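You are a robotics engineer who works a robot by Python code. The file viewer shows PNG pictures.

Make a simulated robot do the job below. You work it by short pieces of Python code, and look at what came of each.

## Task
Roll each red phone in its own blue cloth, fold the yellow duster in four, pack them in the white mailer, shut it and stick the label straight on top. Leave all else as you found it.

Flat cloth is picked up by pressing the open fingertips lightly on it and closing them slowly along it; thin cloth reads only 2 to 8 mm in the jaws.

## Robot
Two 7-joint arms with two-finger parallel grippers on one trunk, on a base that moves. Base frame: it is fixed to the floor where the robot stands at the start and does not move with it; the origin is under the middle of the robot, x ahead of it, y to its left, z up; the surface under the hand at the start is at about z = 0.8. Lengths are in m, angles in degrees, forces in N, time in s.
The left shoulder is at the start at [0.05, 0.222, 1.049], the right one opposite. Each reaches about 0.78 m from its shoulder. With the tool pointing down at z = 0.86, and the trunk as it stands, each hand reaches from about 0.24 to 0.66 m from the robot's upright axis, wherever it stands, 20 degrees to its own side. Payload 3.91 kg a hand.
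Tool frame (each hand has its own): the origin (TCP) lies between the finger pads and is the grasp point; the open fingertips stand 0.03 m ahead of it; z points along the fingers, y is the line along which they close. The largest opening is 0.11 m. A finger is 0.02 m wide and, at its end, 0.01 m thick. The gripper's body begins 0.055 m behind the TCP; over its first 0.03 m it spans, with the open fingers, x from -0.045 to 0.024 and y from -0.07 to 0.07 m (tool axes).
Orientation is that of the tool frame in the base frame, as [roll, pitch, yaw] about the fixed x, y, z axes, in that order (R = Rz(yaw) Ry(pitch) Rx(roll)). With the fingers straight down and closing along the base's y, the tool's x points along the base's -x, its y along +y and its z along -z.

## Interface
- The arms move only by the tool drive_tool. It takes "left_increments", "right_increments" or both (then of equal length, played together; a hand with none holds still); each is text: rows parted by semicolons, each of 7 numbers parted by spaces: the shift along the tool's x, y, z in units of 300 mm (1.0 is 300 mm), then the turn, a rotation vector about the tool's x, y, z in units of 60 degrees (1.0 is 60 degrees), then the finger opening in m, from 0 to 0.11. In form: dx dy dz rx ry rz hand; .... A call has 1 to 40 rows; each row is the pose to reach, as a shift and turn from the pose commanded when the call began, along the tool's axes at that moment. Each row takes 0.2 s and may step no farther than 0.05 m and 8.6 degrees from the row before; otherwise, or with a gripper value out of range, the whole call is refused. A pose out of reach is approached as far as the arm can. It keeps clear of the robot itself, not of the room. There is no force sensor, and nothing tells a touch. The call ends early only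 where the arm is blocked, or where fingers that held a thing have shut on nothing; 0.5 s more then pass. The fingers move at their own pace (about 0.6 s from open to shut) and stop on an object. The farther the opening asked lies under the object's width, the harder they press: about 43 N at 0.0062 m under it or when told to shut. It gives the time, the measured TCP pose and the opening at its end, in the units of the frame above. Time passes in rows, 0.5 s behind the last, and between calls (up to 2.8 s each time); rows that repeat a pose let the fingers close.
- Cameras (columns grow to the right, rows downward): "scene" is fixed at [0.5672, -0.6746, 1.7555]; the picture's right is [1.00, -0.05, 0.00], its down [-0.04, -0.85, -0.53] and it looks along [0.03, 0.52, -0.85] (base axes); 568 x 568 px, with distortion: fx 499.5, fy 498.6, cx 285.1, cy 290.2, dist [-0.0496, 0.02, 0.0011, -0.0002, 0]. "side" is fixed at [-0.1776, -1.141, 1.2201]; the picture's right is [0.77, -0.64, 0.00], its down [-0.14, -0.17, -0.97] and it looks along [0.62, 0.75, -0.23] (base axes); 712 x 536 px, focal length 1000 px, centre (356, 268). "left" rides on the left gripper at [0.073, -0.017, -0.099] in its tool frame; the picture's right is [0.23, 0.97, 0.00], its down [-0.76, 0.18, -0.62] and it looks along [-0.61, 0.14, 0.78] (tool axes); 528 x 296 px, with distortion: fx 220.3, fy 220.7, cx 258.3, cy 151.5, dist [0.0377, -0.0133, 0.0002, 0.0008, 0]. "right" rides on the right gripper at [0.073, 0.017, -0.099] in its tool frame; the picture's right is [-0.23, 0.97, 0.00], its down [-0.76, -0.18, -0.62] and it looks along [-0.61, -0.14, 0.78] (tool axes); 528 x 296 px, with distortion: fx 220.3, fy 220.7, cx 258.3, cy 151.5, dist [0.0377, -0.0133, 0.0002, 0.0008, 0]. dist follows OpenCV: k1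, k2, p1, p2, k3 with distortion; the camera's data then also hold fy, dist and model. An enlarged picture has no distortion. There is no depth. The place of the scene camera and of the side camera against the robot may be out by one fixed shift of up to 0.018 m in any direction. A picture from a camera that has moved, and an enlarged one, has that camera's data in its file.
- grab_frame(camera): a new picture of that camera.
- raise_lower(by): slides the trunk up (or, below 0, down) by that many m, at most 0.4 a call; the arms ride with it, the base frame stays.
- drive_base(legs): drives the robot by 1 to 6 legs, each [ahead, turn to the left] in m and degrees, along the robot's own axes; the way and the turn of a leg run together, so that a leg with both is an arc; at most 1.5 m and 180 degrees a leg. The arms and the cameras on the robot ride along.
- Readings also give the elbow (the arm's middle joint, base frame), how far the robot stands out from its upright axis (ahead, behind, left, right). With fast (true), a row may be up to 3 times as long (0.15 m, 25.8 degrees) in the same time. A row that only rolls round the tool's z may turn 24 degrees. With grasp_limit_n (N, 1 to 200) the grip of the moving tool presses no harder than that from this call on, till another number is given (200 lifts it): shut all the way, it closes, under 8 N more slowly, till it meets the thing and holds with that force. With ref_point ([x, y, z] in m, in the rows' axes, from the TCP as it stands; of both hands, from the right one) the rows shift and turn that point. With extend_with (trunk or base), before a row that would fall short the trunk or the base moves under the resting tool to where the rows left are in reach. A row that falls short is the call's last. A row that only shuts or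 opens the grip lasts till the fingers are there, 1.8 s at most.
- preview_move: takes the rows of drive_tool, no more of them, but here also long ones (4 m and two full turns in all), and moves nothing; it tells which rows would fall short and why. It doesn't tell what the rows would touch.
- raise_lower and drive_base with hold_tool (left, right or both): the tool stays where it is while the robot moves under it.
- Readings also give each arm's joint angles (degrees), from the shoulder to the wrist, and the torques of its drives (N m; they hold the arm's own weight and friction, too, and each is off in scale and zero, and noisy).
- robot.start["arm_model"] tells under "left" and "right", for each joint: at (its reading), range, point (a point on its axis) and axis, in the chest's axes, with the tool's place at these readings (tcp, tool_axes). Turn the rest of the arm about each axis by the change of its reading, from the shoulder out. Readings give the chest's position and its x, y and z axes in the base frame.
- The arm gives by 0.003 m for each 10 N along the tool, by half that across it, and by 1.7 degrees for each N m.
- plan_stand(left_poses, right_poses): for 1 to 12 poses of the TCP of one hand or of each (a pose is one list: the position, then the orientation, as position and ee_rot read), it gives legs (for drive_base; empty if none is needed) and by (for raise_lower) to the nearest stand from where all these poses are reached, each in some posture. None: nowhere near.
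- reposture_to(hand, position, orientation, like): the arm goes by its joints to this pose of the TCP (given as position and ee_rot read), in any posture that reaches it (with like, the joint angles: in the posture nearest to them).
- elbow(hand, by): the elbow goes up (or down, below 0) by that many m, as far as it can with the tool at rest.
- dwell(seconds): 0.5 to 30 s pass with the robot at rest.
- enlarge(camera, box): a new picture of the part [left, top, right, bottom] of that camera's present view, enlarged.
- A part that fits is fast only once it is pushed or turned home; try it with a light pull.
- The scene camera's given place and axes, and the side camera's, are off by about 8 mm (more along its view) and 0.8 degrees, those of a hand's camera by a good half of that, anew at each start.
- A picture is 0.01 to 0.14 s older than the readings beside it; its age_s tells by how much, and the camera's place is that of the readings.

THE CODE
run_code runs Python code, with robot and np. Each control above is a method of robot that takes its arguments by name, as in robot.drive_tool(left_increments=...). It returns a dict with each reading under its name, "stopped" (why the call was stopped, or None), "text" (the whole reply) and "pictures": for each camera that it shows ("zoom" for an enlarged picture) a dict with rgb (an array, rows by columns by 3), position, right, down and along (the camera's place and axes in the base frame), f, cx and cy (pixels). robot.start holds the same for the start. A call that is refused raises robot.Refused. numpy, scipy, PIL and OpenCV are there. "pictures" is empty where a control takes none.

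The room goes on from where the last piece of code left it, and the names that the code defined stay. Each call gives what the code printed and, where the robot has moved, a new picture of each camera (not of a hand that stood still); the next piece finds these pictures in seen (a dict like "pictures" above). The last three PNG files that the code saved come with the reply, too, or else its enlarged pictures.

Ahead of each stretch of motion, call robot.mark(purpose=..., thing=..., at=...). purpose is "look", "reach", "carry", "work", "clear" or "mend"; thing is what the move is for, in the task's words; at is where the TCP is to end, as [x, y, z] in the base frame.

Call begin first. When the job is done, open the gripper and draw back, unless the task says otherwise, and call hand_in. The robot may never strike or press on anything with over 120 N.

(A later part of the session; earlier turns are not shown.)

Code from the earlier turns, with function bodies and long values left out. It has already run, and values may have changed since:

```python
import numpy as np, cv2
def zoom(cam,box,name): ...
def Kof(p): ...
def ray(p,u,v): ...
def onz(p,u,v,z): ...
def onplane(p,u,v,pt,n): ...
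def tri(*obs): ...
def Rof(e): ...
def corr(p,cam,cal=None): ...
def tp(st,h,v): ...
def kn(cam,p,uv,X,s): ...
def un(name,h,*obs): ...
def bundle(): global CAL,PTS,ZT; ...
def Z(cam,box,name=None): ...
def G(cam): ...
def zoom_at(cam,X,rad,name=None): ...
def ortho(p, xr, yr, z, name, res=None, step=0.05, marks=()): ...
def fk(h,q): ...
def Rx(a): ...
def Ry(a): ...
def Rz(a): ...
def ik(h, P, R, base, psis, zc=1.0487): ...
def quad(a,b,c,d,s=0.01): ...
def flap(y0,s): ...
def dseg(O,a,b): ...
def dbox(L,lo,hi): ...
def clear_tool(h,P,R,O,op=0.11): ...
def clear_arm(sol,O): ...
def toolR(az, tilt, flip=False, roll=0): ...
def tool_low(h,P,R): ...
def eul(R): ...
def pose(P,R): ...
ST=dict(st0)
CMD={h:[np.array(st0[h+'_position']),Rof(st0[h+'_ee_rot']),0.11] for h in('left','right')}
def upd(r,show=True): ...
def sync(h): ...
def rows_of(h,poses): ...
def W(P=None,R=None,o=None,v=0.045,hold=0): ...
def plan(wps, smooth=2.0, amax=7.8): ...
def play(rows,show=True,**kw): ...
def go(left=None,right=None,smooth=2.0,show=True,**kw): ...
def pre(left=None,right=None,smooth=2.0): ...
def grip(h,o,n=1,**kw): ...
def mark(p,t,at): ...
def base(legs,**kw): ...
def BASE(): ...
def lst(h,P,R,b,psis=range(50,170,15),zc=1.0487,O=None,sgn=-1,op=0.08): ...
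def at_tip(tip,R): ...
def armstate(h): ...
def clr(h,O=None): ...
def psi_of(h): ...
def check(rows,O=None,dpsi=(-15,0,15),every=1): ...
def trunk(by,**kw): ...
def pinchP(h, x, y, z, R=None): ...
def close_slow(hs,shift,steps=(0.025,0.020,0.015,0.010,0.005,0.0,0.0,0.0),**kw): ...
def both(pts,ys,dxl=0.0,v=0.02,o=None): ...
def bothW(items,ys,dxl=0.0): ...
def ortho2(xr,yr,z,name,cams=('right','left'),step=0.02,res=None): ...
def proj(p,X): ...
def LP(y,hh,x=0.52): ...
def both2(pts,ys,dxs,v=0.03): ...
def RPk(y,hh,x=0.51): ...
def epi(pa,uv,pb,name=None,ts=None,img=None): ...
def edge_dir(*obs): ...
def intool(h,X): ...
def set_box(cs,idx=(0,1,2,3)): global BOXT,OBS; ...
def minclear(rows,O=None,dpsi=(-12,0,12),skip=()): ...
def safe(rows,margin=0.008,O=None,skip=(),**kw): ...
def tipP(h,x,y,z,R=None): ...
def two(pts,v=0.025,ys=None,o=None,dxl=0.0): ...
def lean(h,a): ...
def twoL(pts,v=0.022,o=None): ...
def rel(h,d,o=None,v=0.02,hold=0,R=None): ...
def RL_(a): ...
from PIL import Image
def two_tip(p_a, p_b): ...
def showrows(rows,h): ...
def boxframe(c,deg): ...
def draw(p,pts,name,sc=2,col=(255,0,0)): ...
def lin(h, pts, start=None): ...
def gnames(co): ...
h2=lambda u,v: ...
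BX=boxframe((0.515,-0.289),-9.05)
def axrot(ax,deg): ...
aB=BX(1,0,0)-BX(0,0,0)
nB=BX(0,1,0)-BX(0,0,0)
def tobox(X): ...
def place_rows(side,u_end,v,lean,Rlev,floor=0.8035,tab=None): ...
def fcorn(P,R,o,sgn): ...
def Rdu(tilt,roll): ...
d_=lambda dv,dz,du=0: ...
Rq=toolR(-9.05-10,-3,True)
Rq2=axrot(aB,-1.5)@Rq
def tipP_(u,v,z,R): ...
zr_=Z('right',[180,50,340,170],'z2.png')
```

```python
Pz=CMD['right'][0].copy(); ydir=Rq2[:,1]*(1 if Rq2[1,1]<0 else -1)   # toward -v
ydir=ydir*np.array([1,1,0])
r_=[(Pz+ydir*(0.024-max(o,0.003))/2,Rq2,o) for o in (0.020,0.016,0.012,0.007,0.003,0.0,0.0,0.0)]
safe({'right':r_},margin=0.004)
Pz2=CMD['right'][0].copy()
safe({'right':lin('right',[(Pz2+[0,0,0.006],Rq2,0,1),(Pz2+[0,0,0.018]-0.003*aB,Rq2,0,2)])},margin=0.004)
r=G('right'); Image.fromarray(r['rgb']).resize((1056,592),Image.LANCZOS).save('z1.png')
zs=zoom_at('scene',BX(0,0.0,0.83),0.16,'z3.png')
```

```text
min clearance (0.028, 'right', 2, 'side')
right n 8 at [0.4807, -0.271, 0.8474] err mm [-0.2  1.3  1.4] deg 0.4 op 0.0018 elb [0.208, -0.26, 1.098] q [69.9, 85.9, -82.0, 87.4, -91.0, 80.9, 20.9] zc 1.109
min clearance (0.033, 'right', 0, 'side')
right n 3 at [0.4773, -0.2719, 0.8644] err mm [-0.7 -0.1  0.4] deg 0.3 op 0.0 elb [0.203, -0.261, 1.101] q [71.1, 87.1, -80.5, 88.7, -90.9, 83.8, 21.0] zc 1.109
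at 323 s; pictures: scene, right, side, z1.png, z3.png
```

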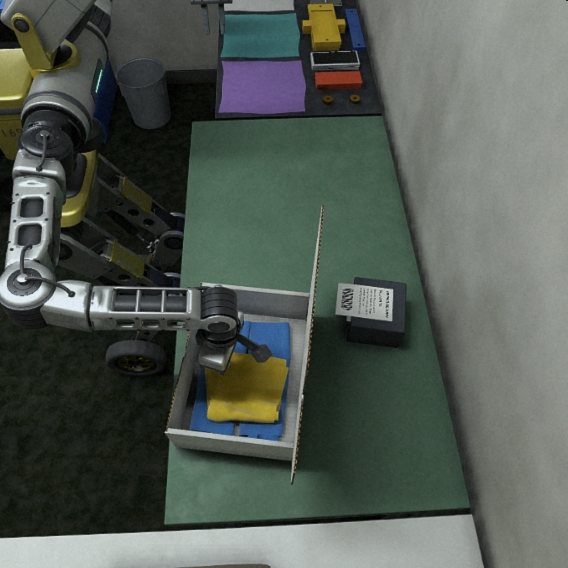

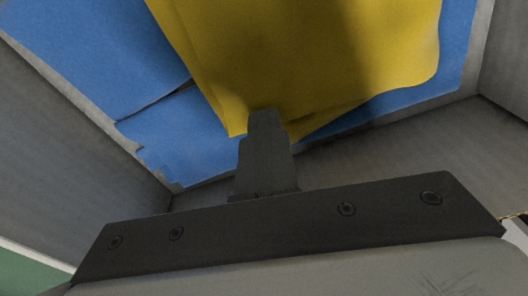

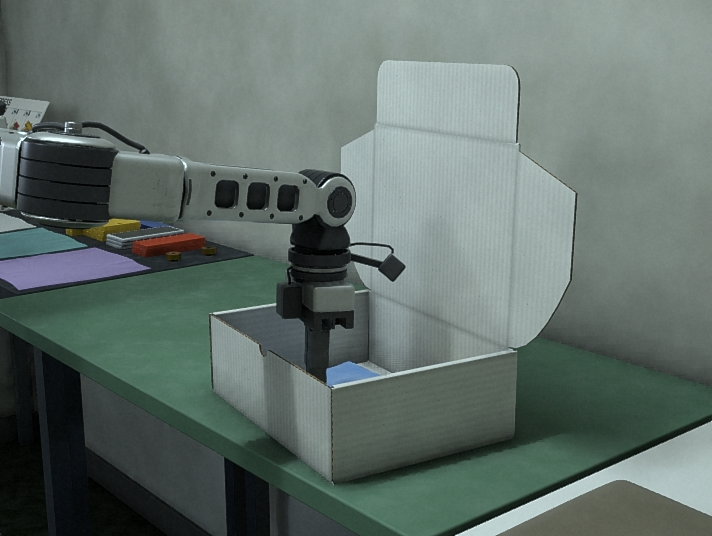

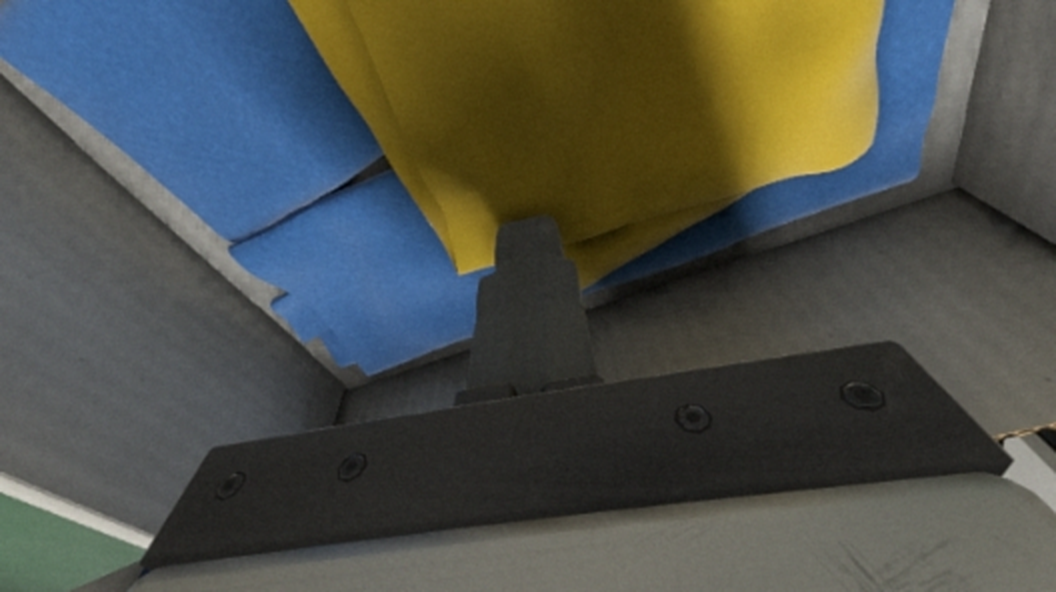

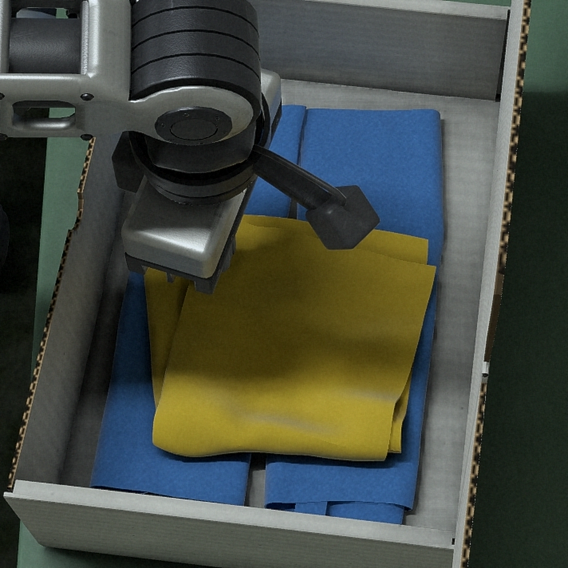

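```python
Rs=axrot(nB,1.5)@toolR(80.95,0,True)
oS=0.033
Ps=tipP_(-0.0385,0.037,0.8154,Rs)
print(tobox(fcorn(Ps,Rs,oS,1)).round(4),tobox(fcorn(Ps,Rs,oS,-1)).round(4))
rows=pre(right=[W(Ps+[0,0,0.028]+aB*0.004,Rs,oS,v=0.02),W(Ps+[0,0,0.012],Rs,oS,v=0.01)],smooth=1.0)
print(minclear(rows))
mark('mend','yellow duster',Ps)
safe(rows,margin=0.003)
r=G('right'); Image.fromarray(r['rgb']).resize((1056,592),Image.LANCZOS).save('z1.png')
zr_=Z('right',[180,50,340,170],'z2.png')
draw(zr_,list(fcorn(Ps,Rs,oS,1))+list(fcorn(Ps,Rs,oS,-1)),'z2.png')
```

```text
[[-0.022   0.027   0.815 ]
 [-0.012   0.027   0.8147]
 [-0.022   0.047   0.815 ]
 [-0.012   0.047   0.8147]] [[-0.055   0.027   0.8158]
 [-0.065   0.027   0.8161]
 [-0.055   0.047   0.8158]
 [-0.065   0.047   0.8161]]
rows 16 every row is in reach
(0.012, 'right', 15, 'body')
min clearance (0.012, 'right', 15, 'body')
right n 16 at [0.4827, -0.2463, 0.8574] err mm [-0.9  0.2  0. ] deg 0.2 op 0.0328 elb [0.204, -0.261, 1.099] q [66.5, 86.7, -76.8, 93.0, -91.4, 81.4, -74.3] zc 1.109
at 327 s; pictures: scene, right, side, z1.png, z2.png
```

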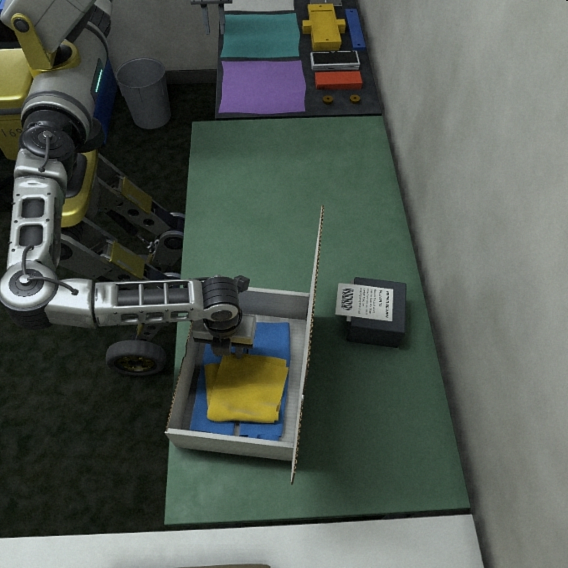

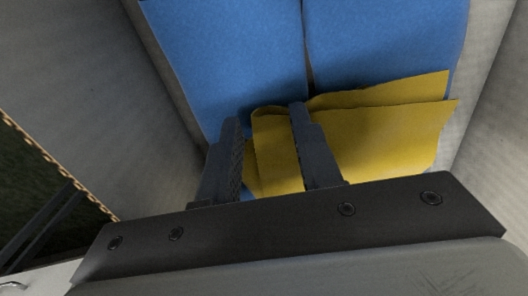

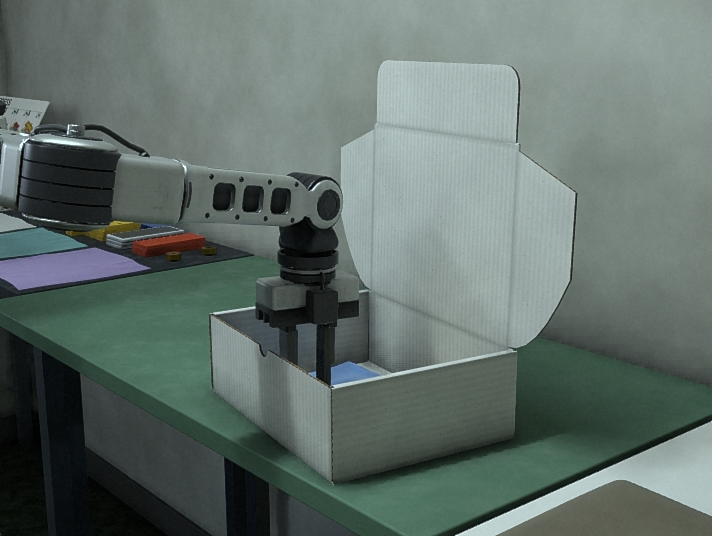

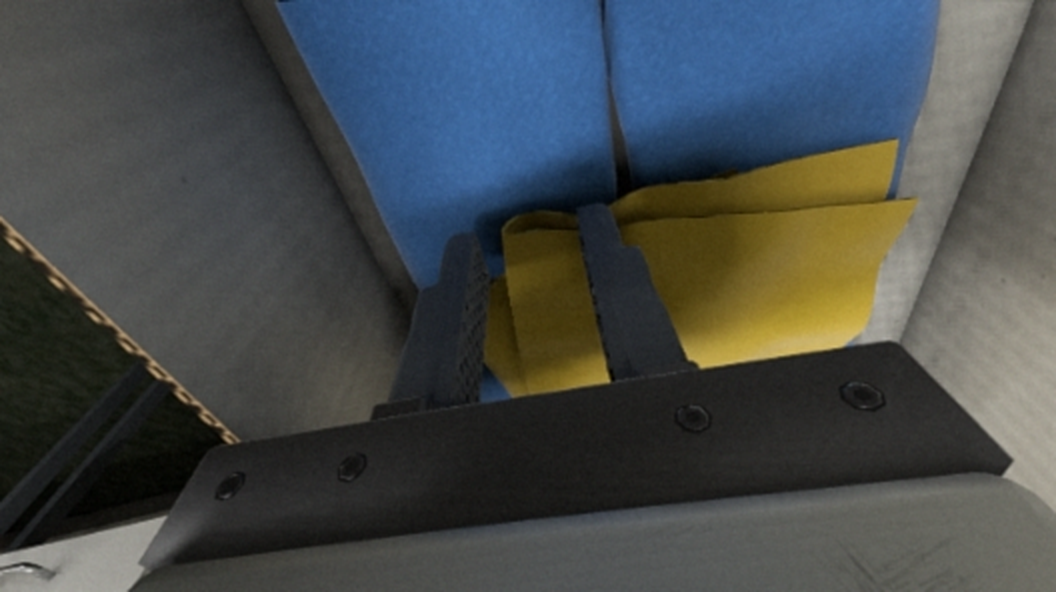

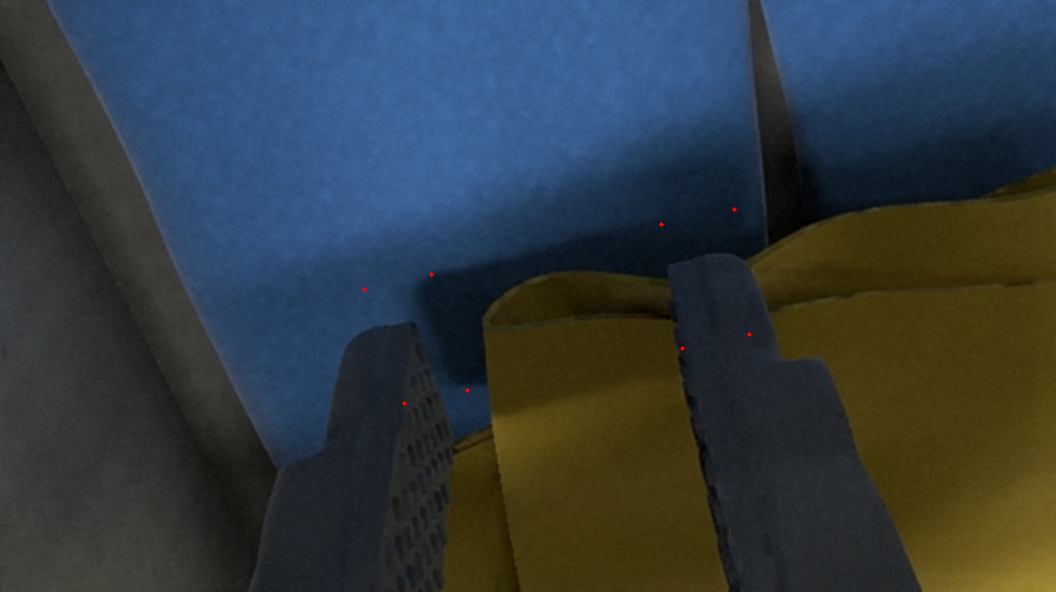

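```python
for nm,uv in dict(corner=(485,318),L3top=(570,272),L3f=(668,280),L4f=(668,318),low=(460,447),low2=(490,432),edge2=(518,590),L3b=(860,210),low3=(1000,192)).items():
    print(nm,[tobox(onz(zr_,*h2(*uv),z)).round(4).tolist() for z in (0.817,0.822,0.827)])
for nm,uv in dict(L3far=(897,140),L4far=(918,198)).items():
    print(nm,[tobox(onz(r,*h2(*uv),z)).round(4).tolist() for z in (0.812,0.817,0.822)])
zs=zoom_at('scene',BX(0,0.02,0.82),0.10,'z3.png')
```

```text
corner [[-0.049, 0.0392, 0.817], [-0.048, 0.0418, 0.822], [-0.0471, 0.0445, 0.827]]
L3top [[-0.0355, 0.0437, 0.817], [-0.035, 0.0462, 0.822], [-0.0346, 0.0486, 0.827]]
L3f [[-0.0223, 0.0395, 0.817], [-0.0223, 0.0421, 0.822], [-0.0223, 0.0448, 0.827]]
L4f [[-0.0232, 0.0335, 0.817], [-0.0232, 0.0364, 0.822], [-0.0232, 0.0392, 0.827]]
low [[-0.0586, 0.0177, 0.817], [-0.0573, 0.0211, 0.822], [-0.056, 0.0245, 0.827]]
low2 [[-0.0532, 0.0195, 0.817], [-0.0521, 0.0229, 0.822], [-0.051, 0.0262, 0.827]]
edge2 [[-0.0567, -0.0142, 0.817], [-0.0555, -0.0097, 0.822], [-0.0543, -0.0051, 0.827]]
L3b [[0.0042, 0.0442, 0.817], [0.0033, 0.0467, 0.822], [0.0023, 0.0492, 0.827]]
low3 [[0.0222, 0.0428, 0.817], [0.0206, 0.0453, 0.822], [0.019, 0.0478, 0.827]]
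L3far [[0.0783, 0.0402, 0.812], [0.0748, 0.0427, 0.817], [0.0714, 0.0453, 0.822]]
L4far [[0.0904, 0.0176, 0.812], [0.0865, 0.0209, 0.817], [0.0826, 0.0242, 0.822]]
at 327 s; pictures: z3.png
```

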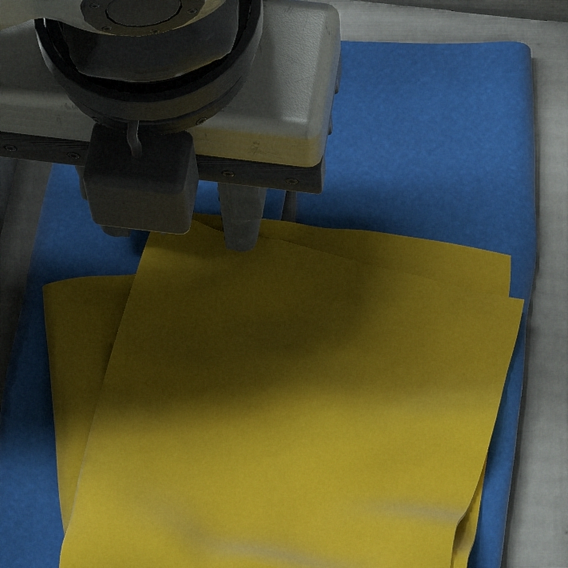

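```python
Rs=axrot(nB,3.0)@toolR(80.95+3,0,True)
oS=0.034
Ps=tipP_(-0.039,0.0355,0.8160,Rs)
print(tobox(fcorn(Ps,Rs,oS,1)).round(4),tobox(fcorn(Ps,Rs,oS,-1)).round(4))
yd=Rs[:,1]
r_=lin('right',[(Ps+[0,0,0.005],Rs,oS,1),(Ps,Rs,oS,1),(Ps,Rs,oS,1)])
r_+=[(Ps+yd*(oS-max(o,0.003))/2,Rs,o) for o in (0.029,0.024,0.019,0.014,0.009,0.004,0.0,0.0,0.0)]
safe({'right':r_},margin=0.003)
print(ST['right_opening'])
zr_=Z('right',[180,50,340,170],'z2.png')
Image.fromarray(zr_['rgb']).resize((1056,592),Image.LANCZOS).save('z2.png')
```

```text
[[-0.0215  0.0264  0.8151]
 [-0.0116  0.0269  0.8146]
 [-0.0226  0.0464  0.8151]
 [-0.0126  0.0469  0.8146]] [[-0.0554  0.0246  0.8169]
 [-0.0654  0.0241  0.8174]
 [-0.0565  0.0446  0.8169]
 [-0.0664  0.0441  0.8174]]
min clearance (0.004, 'right', 1, 'body')
right n 12 at [0.4979, -0.249, 0.8459] err mm [-1.1  0.7  0.8] deg 0.1 op 0.0024 elb [0.225, -0.257, 1.089] q [66.1, 82.4, -76.7, 87.4, -91.9, 82.4, -78.6] zc 1.109
0.0024
at 330 s; pictures: scene, right, side, z2.png
```

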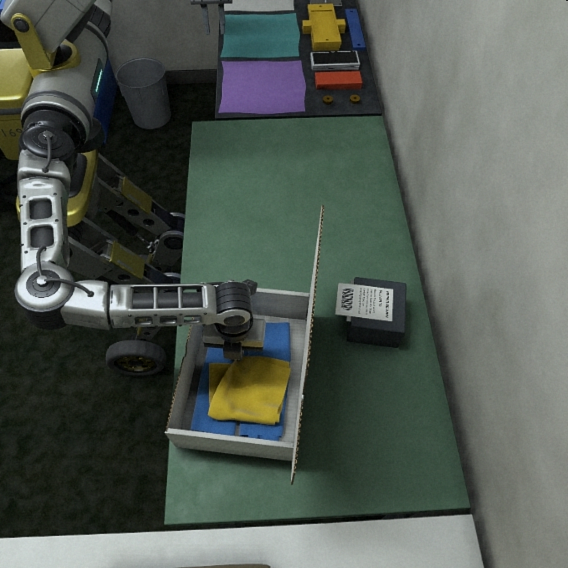

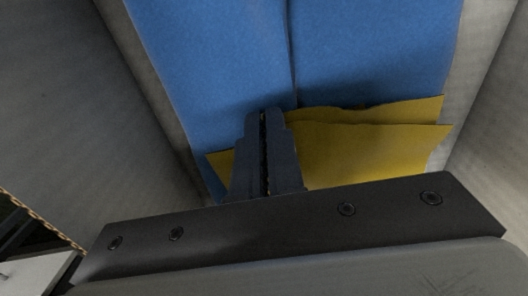

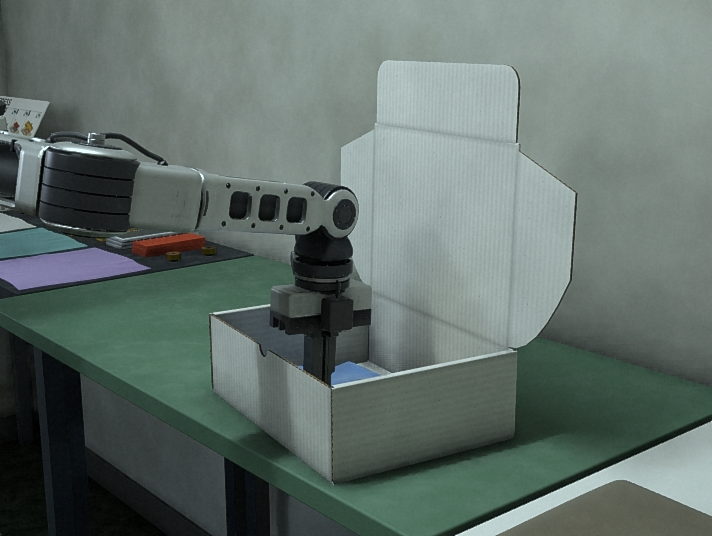

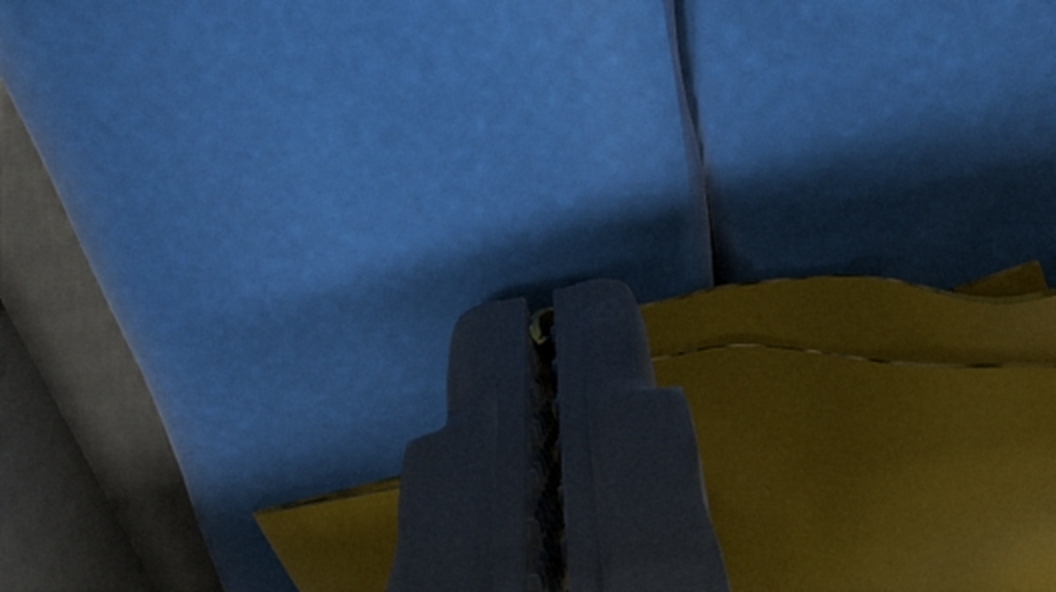

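```python
Pz2=CMD['right'][0].copy()
safe({'right':lin('right',[(Pz2+[0,0,0.006],Rs,0,1),(Pz2+[0,0,0.020]-0.004*aB-0.003*nB,Rs,0,2)])},margin=0.004)
r=G('right'); Image.fromarray(r['rgb']).resize((1056,592),Image.LANCZOS).save('z1.png')
zs=zoom_at('scene',BX(0,-0.02,0.82),0.12,'z3.png')
```

```text
min clearance (0.02, 'right', 0, 'body')
right n 3 at [0.4938, -0.252, 0.8658] err mm [-0.8  0.   0.7] deg 0.1 op 0.0022 elb [0.218, -0.259, 1.094] q [67.5, 83.9, -75.2, 88.6, -91.4, 85.5, -78.9] zc 1.109
at 331 s; pictures: scene, right, side, z1.png, z3.png
```

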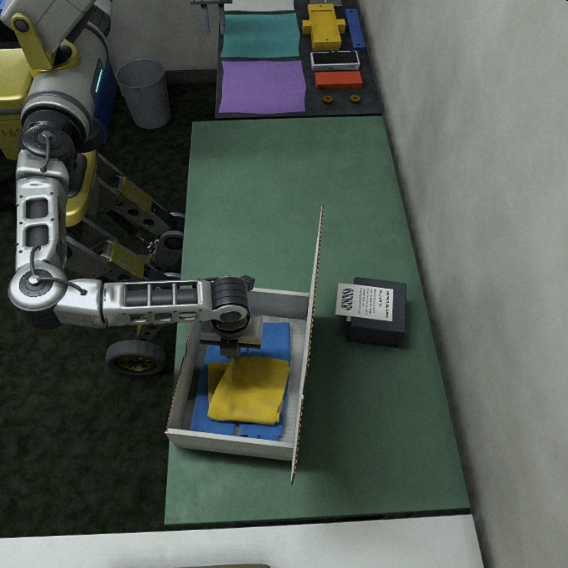

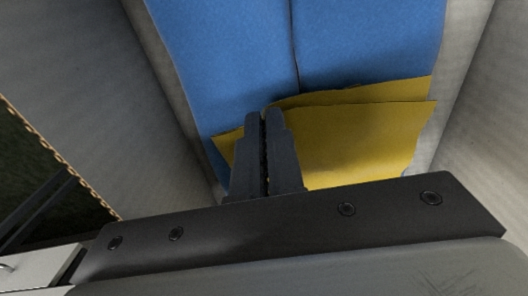

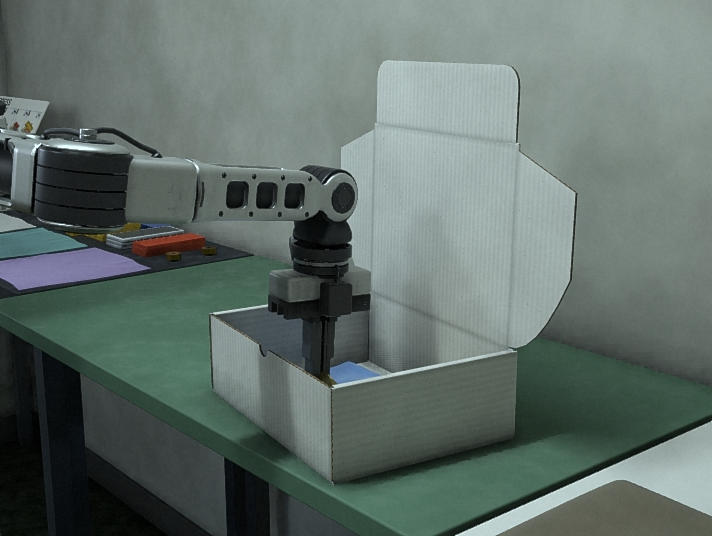

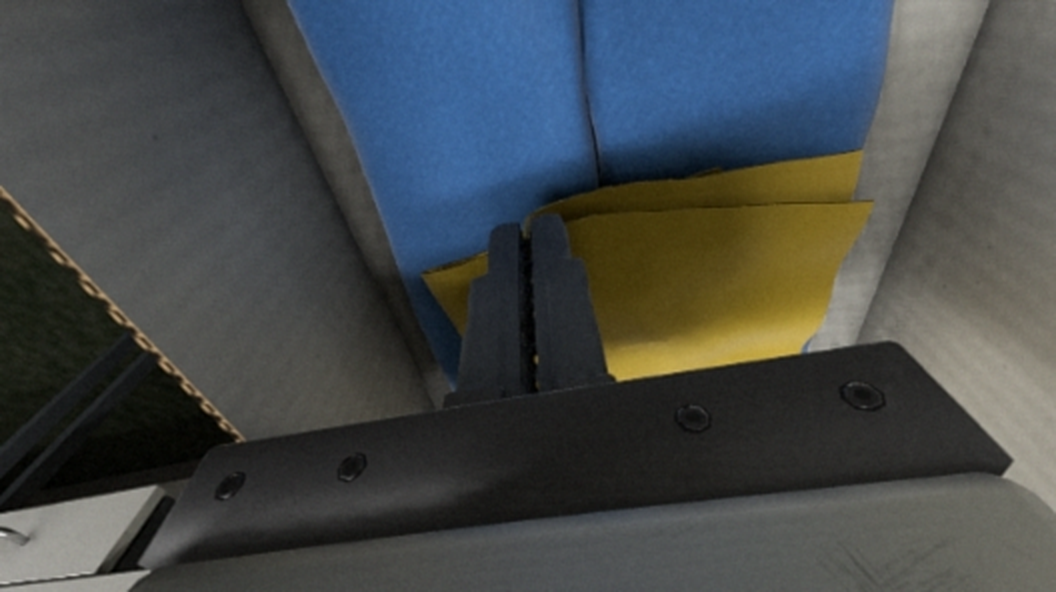

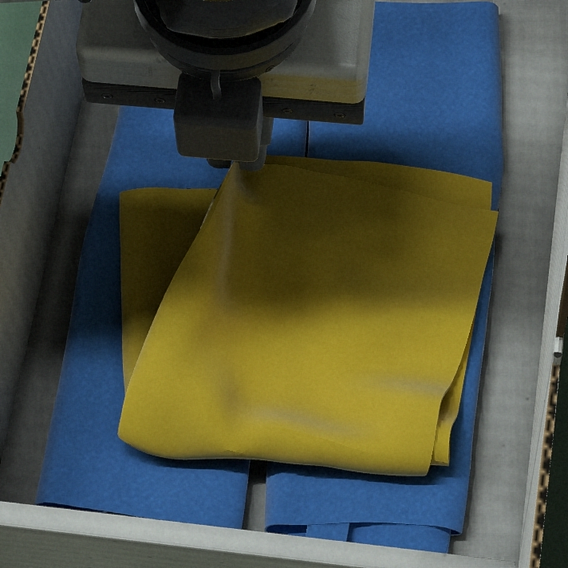

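```python
print('low corner',tobox(onz(zs,120,191,0.816)).round(4),'L4far',tobox(onz(zs,498,212,0.815)).round(4),'L3far',tobox(onz(zs,491,182,0.815)).round(4),'tip',tobox(tp(ST,'right',[0,0,0.03])).round(4))
Rt=axrot(nB,5.0)@toolR(80.95+16,0,True)
r_=lin('right',[(tipP_(-0.047,0.022,0.838,Rs),axrot(nB,4.0)@toolR(80.95+10,0,True),0,3),(tipP_(-0.061,0.010,0.832,Rt),Rt,0,3),(tipP_(-0.063,0.009,0.825,Rt),Rt,0,1)])
safe({'right':r_},margin=0.003)
r=G('right'); Image.fromarray(r['rgb']).resize((1056,592),Image.LANCZOS).save('z1.png')
zs=zoom_at('scene',BX(0,-0.02,0.82),0.12,'z3.png')
```

```text
low corner [-0.0805  0.0162  0.816 ] L4far [0.0854 0.0258 0.815 ] L3far [0.0807 0.0395 0.815 ] tip [-0.0284  0.0332  0.8358]
min clearance (0.012, 'right', 6, 'body')
right n 7 at [0.4558, -0.2702, 0.8548] err mm [-1.   0.4 -0.1] deg 0.3 op 0.0022 elb [0.191, -0.262, 1.104] q [64.5, 89.5, -76.5, 90.9, -89.3, 83.2, -95.2] zc 1.109
at 333 s; pictures: scene, right, side, z1.png, z3.png
```

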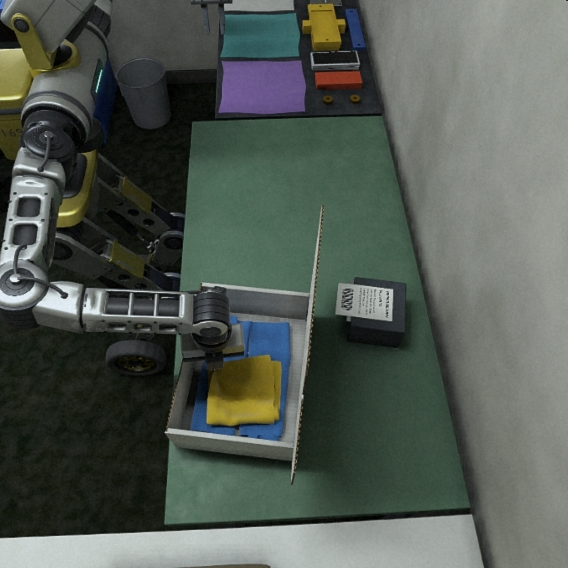

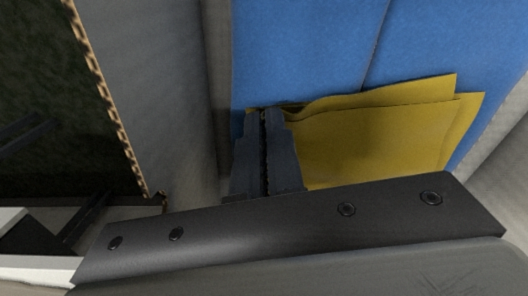

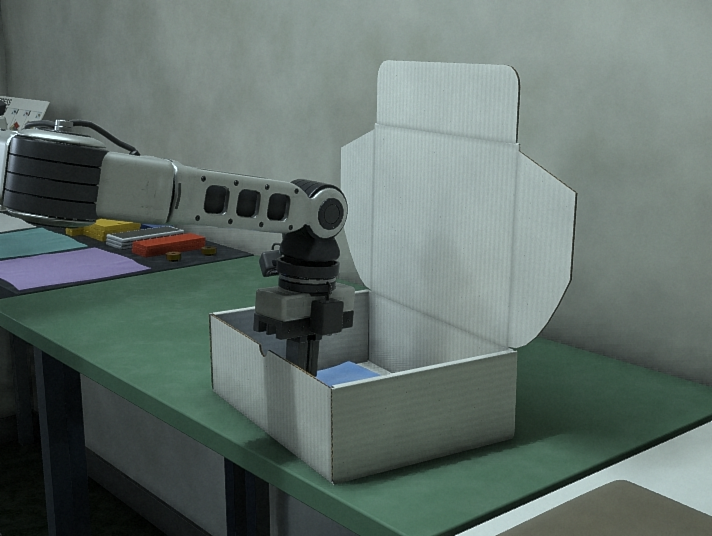

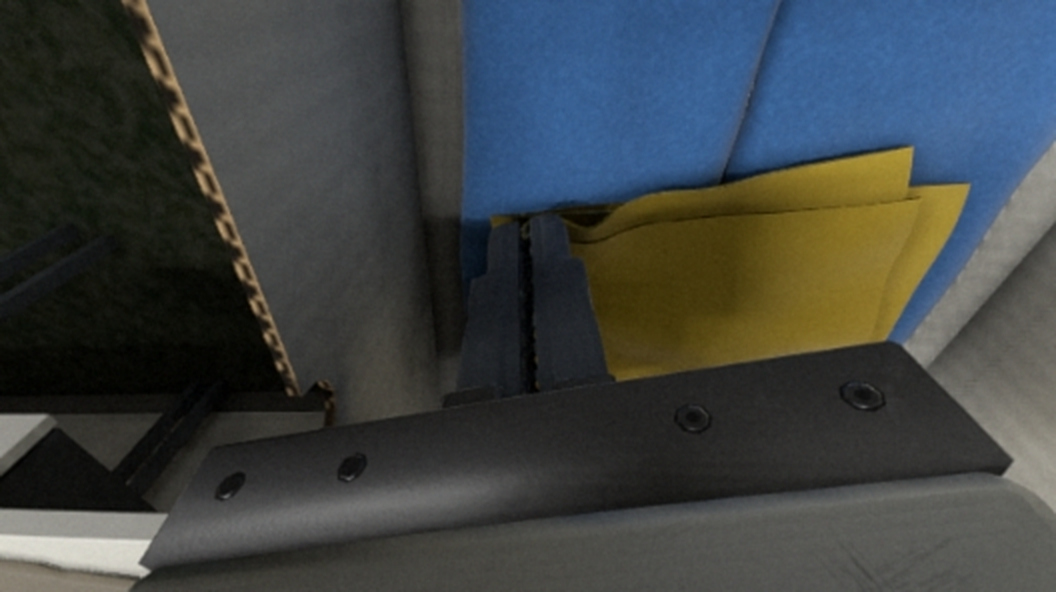

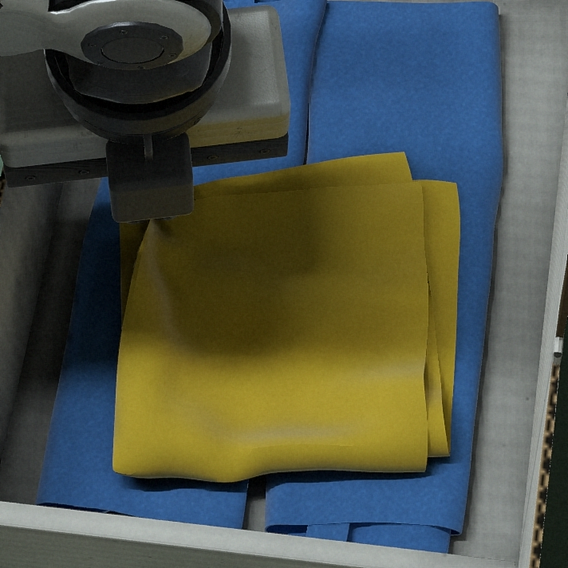

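```python
Pe=CMD['right'][0].copy(); yo=-Rt[:,1]*np.array([1,1,0])
mark('clear','yellow duster',Pe+[0,0,0.11])
r0=lin('right',[(Pe+yo*0.004,Rt,0.012,1),(Pe+yo*0.008,Rt,0.021,1),(Pe+yo*0.010+[0,0,0.003],Rt,0.021,1),(Pe+yo*0.013+[0,0,0.012],Rt,0.021,1),(Pe+yo*0.013+[0,0,0.03],Rt,0.021,1),(Pe+yo*0.013+[0,0,0.07],Rt,0.024,1),(Pe+yo*0.02+[0,0,0.11],Rt,0.026,1)])
print(minclear({'right':r0}))
safe({'right':r0},margin=0.002)
r=G('right'); ortho(r,(0.39,0.63),(-0.44,-0.18),0.818,'o1.png',step=0.02)
zs=zoom_at('scene',BX(0,-0.0,0.82),0.16,'z3.png')
```

```text
(0.007, 'right', 5, 'fing')
min clearance (0.007, 'right', 5, 'fing')
right n 7 at [0.436, -0.2727, 0.9652] err mm [-1.   0.3  0.3] deg 0.2 op 0.0244 elb [0.166, -0.263, 1.119] q [71.4, 94.6, -64.3, 95.1, -86.8, 101.9, -95.2] zc 1.109
at 335 s; pictures: scene, right, side, o1.png, z3.png
```

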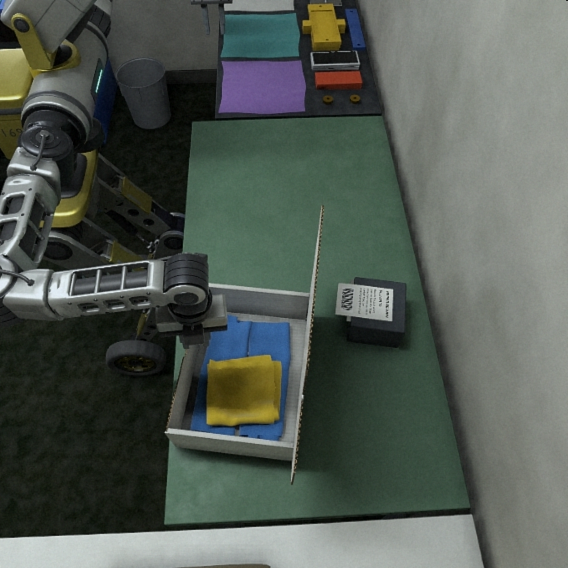

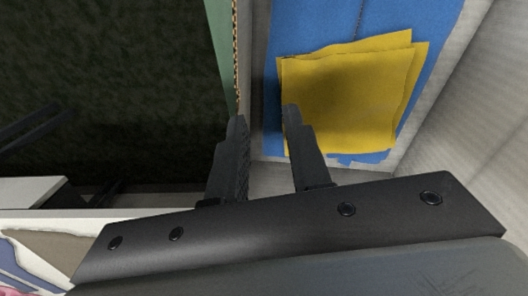

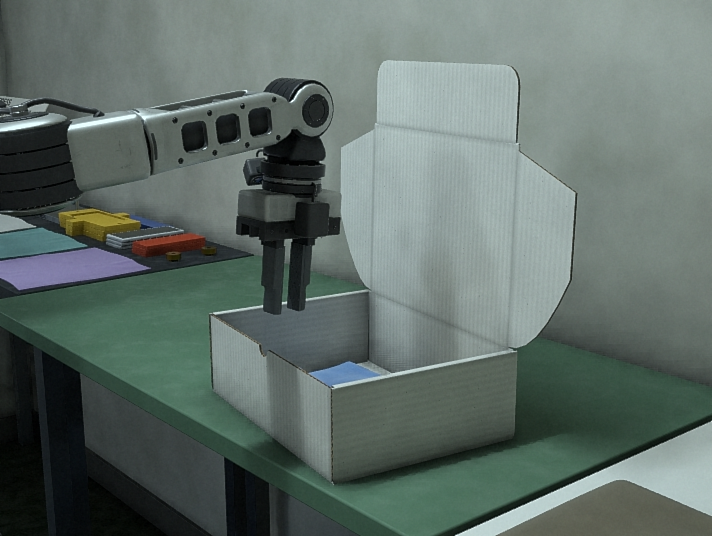

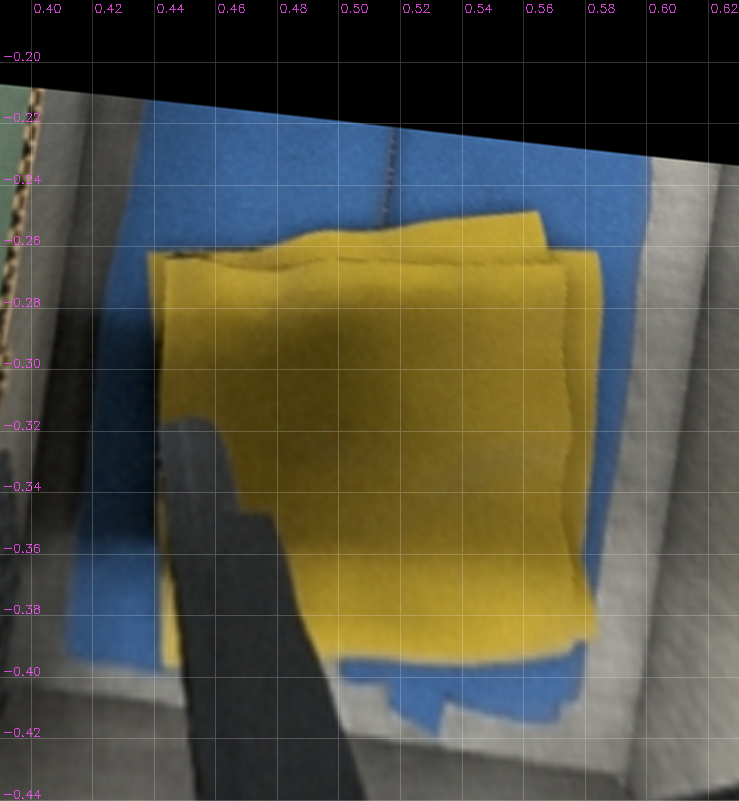

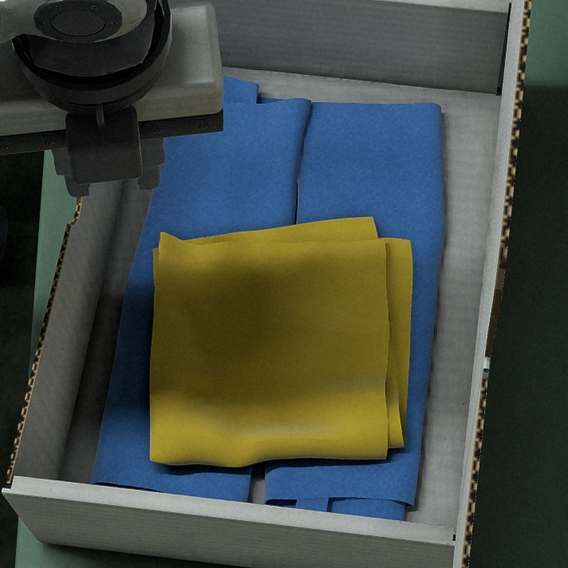

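```python
zd=Z('side',[260,40,680,370],'z1.png')
Image.fromarray(zd['rgb']).resize((1424,1072),Image.LANCZOS).save('z1.png')
zs=Z('scene',[170,195,470,495],'z2.png')
Image.fromarray(zs['rgb']).resize((1136,1136),Image.LANCZOS).save('z2.png')
print(ST['stands out'],ST['robot x, y, heading'],ST['trunk travel left (down, up)'],ST['left_elbow'],ST['right_elbow'])
```

```text
[0.39, 0.29, 0.58, 0.58] [0.1157, 0.2571, 0.5] [-0.351, 0.131] [0.166, 0.777, 1.101] [0.166, -0.263, 1.119]
at 335 s; pictures: z1.png, z2.png
```

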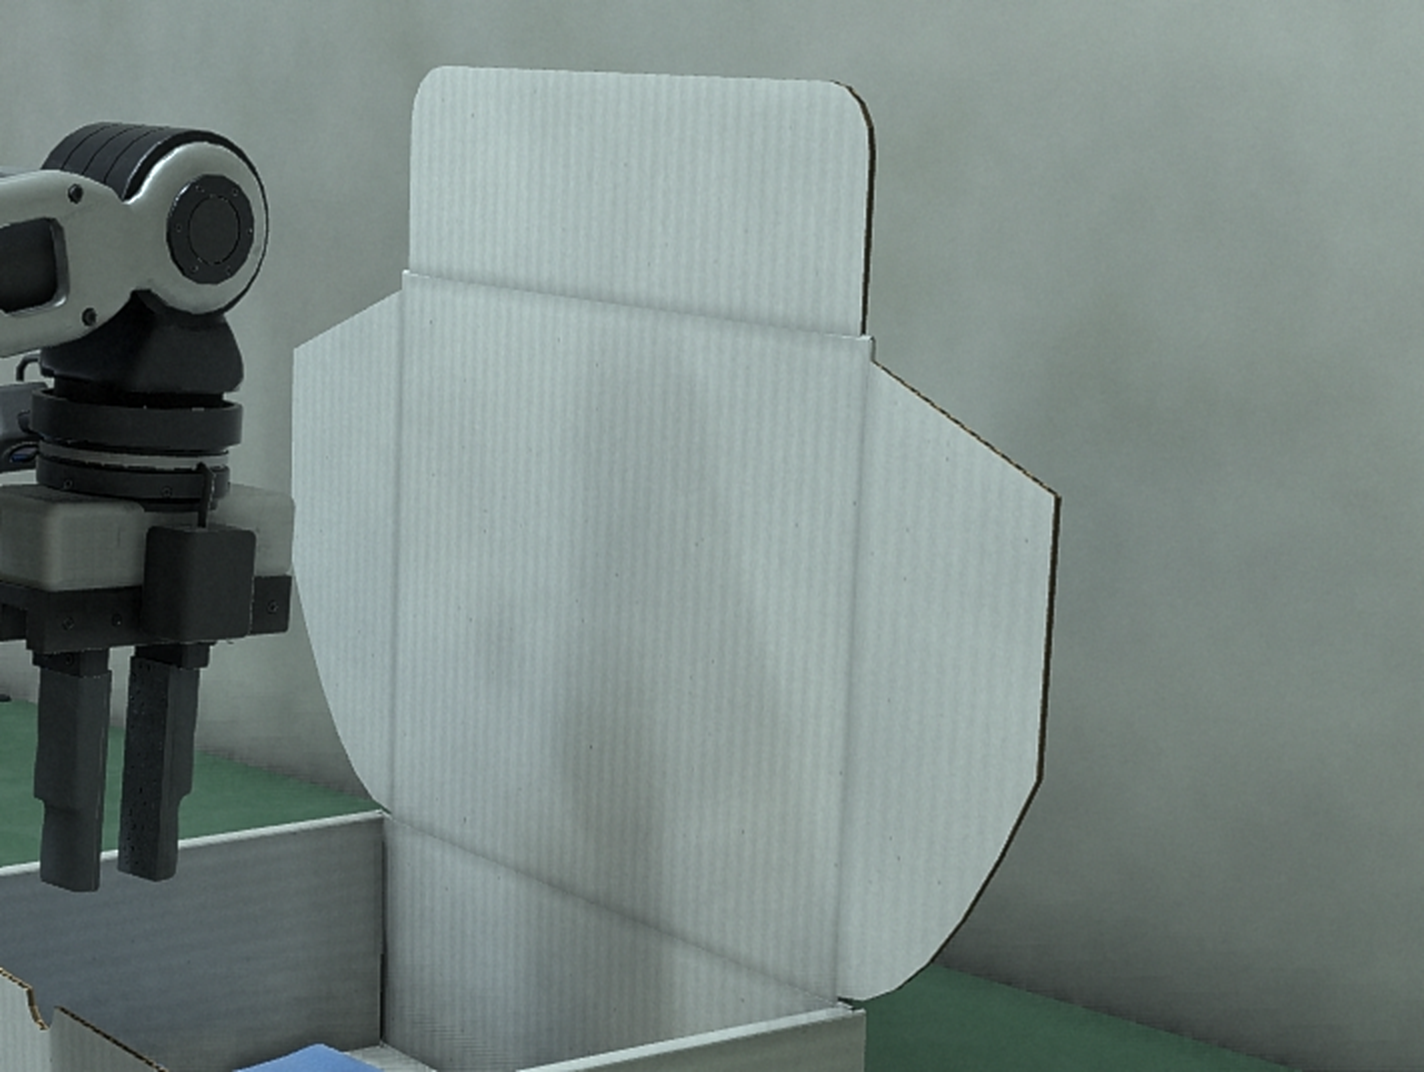

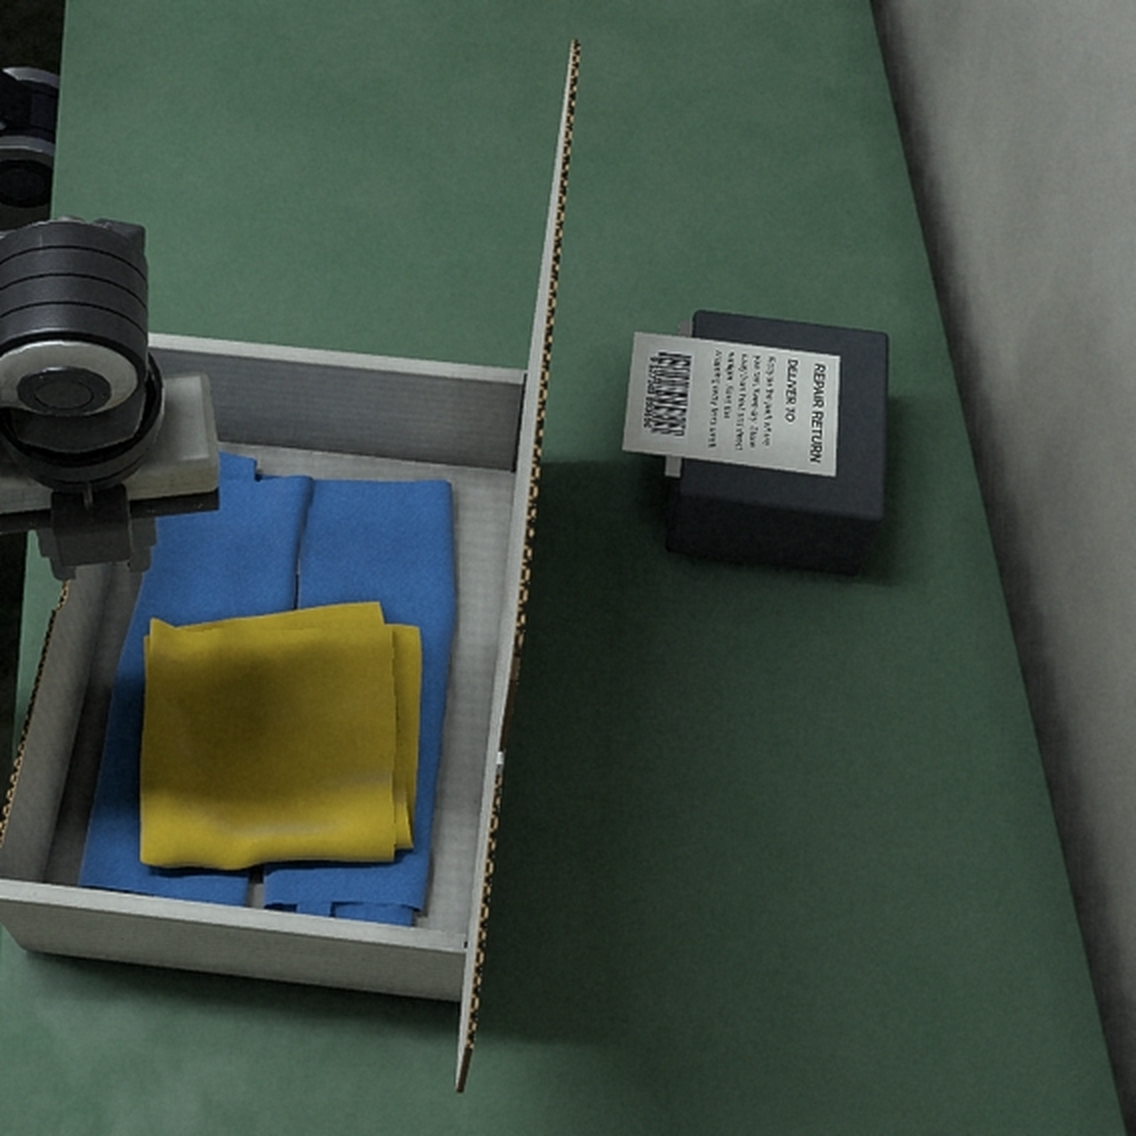

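```python
for nm,a_,b_ in [('Rflap up',(1057,495),(467,1047)),('Rflap low',(1039,778),(459,1088)),('lid TR',(871,339),(500,756)),('tuck TL',(442,67),(575,42))]:
    X,e=tri((zd,*h2(*a_)),(zs,*h2(*b_))); print(nm,tobox(X).round(4),e)
for nm,uv in dict(hingeL=(388,814),hingeR=(836,998),lidTL=(403,271),lidTR=(868,339),flapLtop=(402,291),flapLup=(294,349),flapRtop=(873,361),flapRup=(1055,495),flapRlow=(1036,778),Rc1=(930,962),Rc2=(896,991),Rc3=(865,1001),tuckTL=(442,67),tuckTR=(825,80),tuckR=(866,140),tuckL=(413,110),tuckRb=(860,335),creaseR=(853,650),creaseL=(396,560)).items():
    print(nm,tobox(onplane(zd,*h2(*uv),BX(0.1085,0,0),aB)).round(4))
zs2=Z('scene',[155,270,355,470],'z1.png'); zd2=Z('side',[195,255,535,510],'z2.png')
Image.fromarray(zs2['rgb']).resize((1136,1136),Image.LANCZOS).save('z1.png')
Image.fromarray(zd2['rgb']).resize((1424,1072),Image.LANCZOS).save('z2.png')
```

```text
Rflap up [ 0.1165 -0.2305  1.0823] [0.0005, 0.0005]
Rflap low [ 0.1149 -0.2291  0.9964] [0.0003, 0.0003]
lid TR [ 0.1184 -0.1392  1.12  ] [0.0002, 0.0002]
tuck TL [0.1206 0.1234 1.1995] [0.001, 0.001]
hingeL [0.1085 0.1406 0.9043]
hingeR [ 0.1085 -0.1453  0.9051]
lidTL [0.1085 0.1298 1.1222]
lidTR [ 0.1085 -0.1501  1.1215]
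flapLtop [0.1085 0.1306 1.1145]
flapLup [0.1085 0.2158 1.0843]
flapRtop [ 0.1085 -0.1529  1.1149]
flapRup [ 0.1085 -0.2376  1.084 ]
flapRlow [ 0.1085 -0.2353  0.9984]
Rc1 [ 0.1085 -0.191   0.9295]
Rc2 [ 0.1085 -0.1752  0.9157]
Rc3 [ 0.1085 -0.1601  0.9082]
tuckTL [0.1085 0.1022 1.1996]
tuckTR [ 0.1085 -0.1248  1.2001]
tuckR [ 0.1085 -0.1459  1.1824]
tuckL [0.1085 0.1228 1.1833]
tuckRb [ 0.1085 -0.1461  1.1224]
creaseR [ 0.1085 -0.148   1.0221]
creaseL [0.1085 0.1347 1.0089]
at 335 s; pictures: z1.png, z2.png
```

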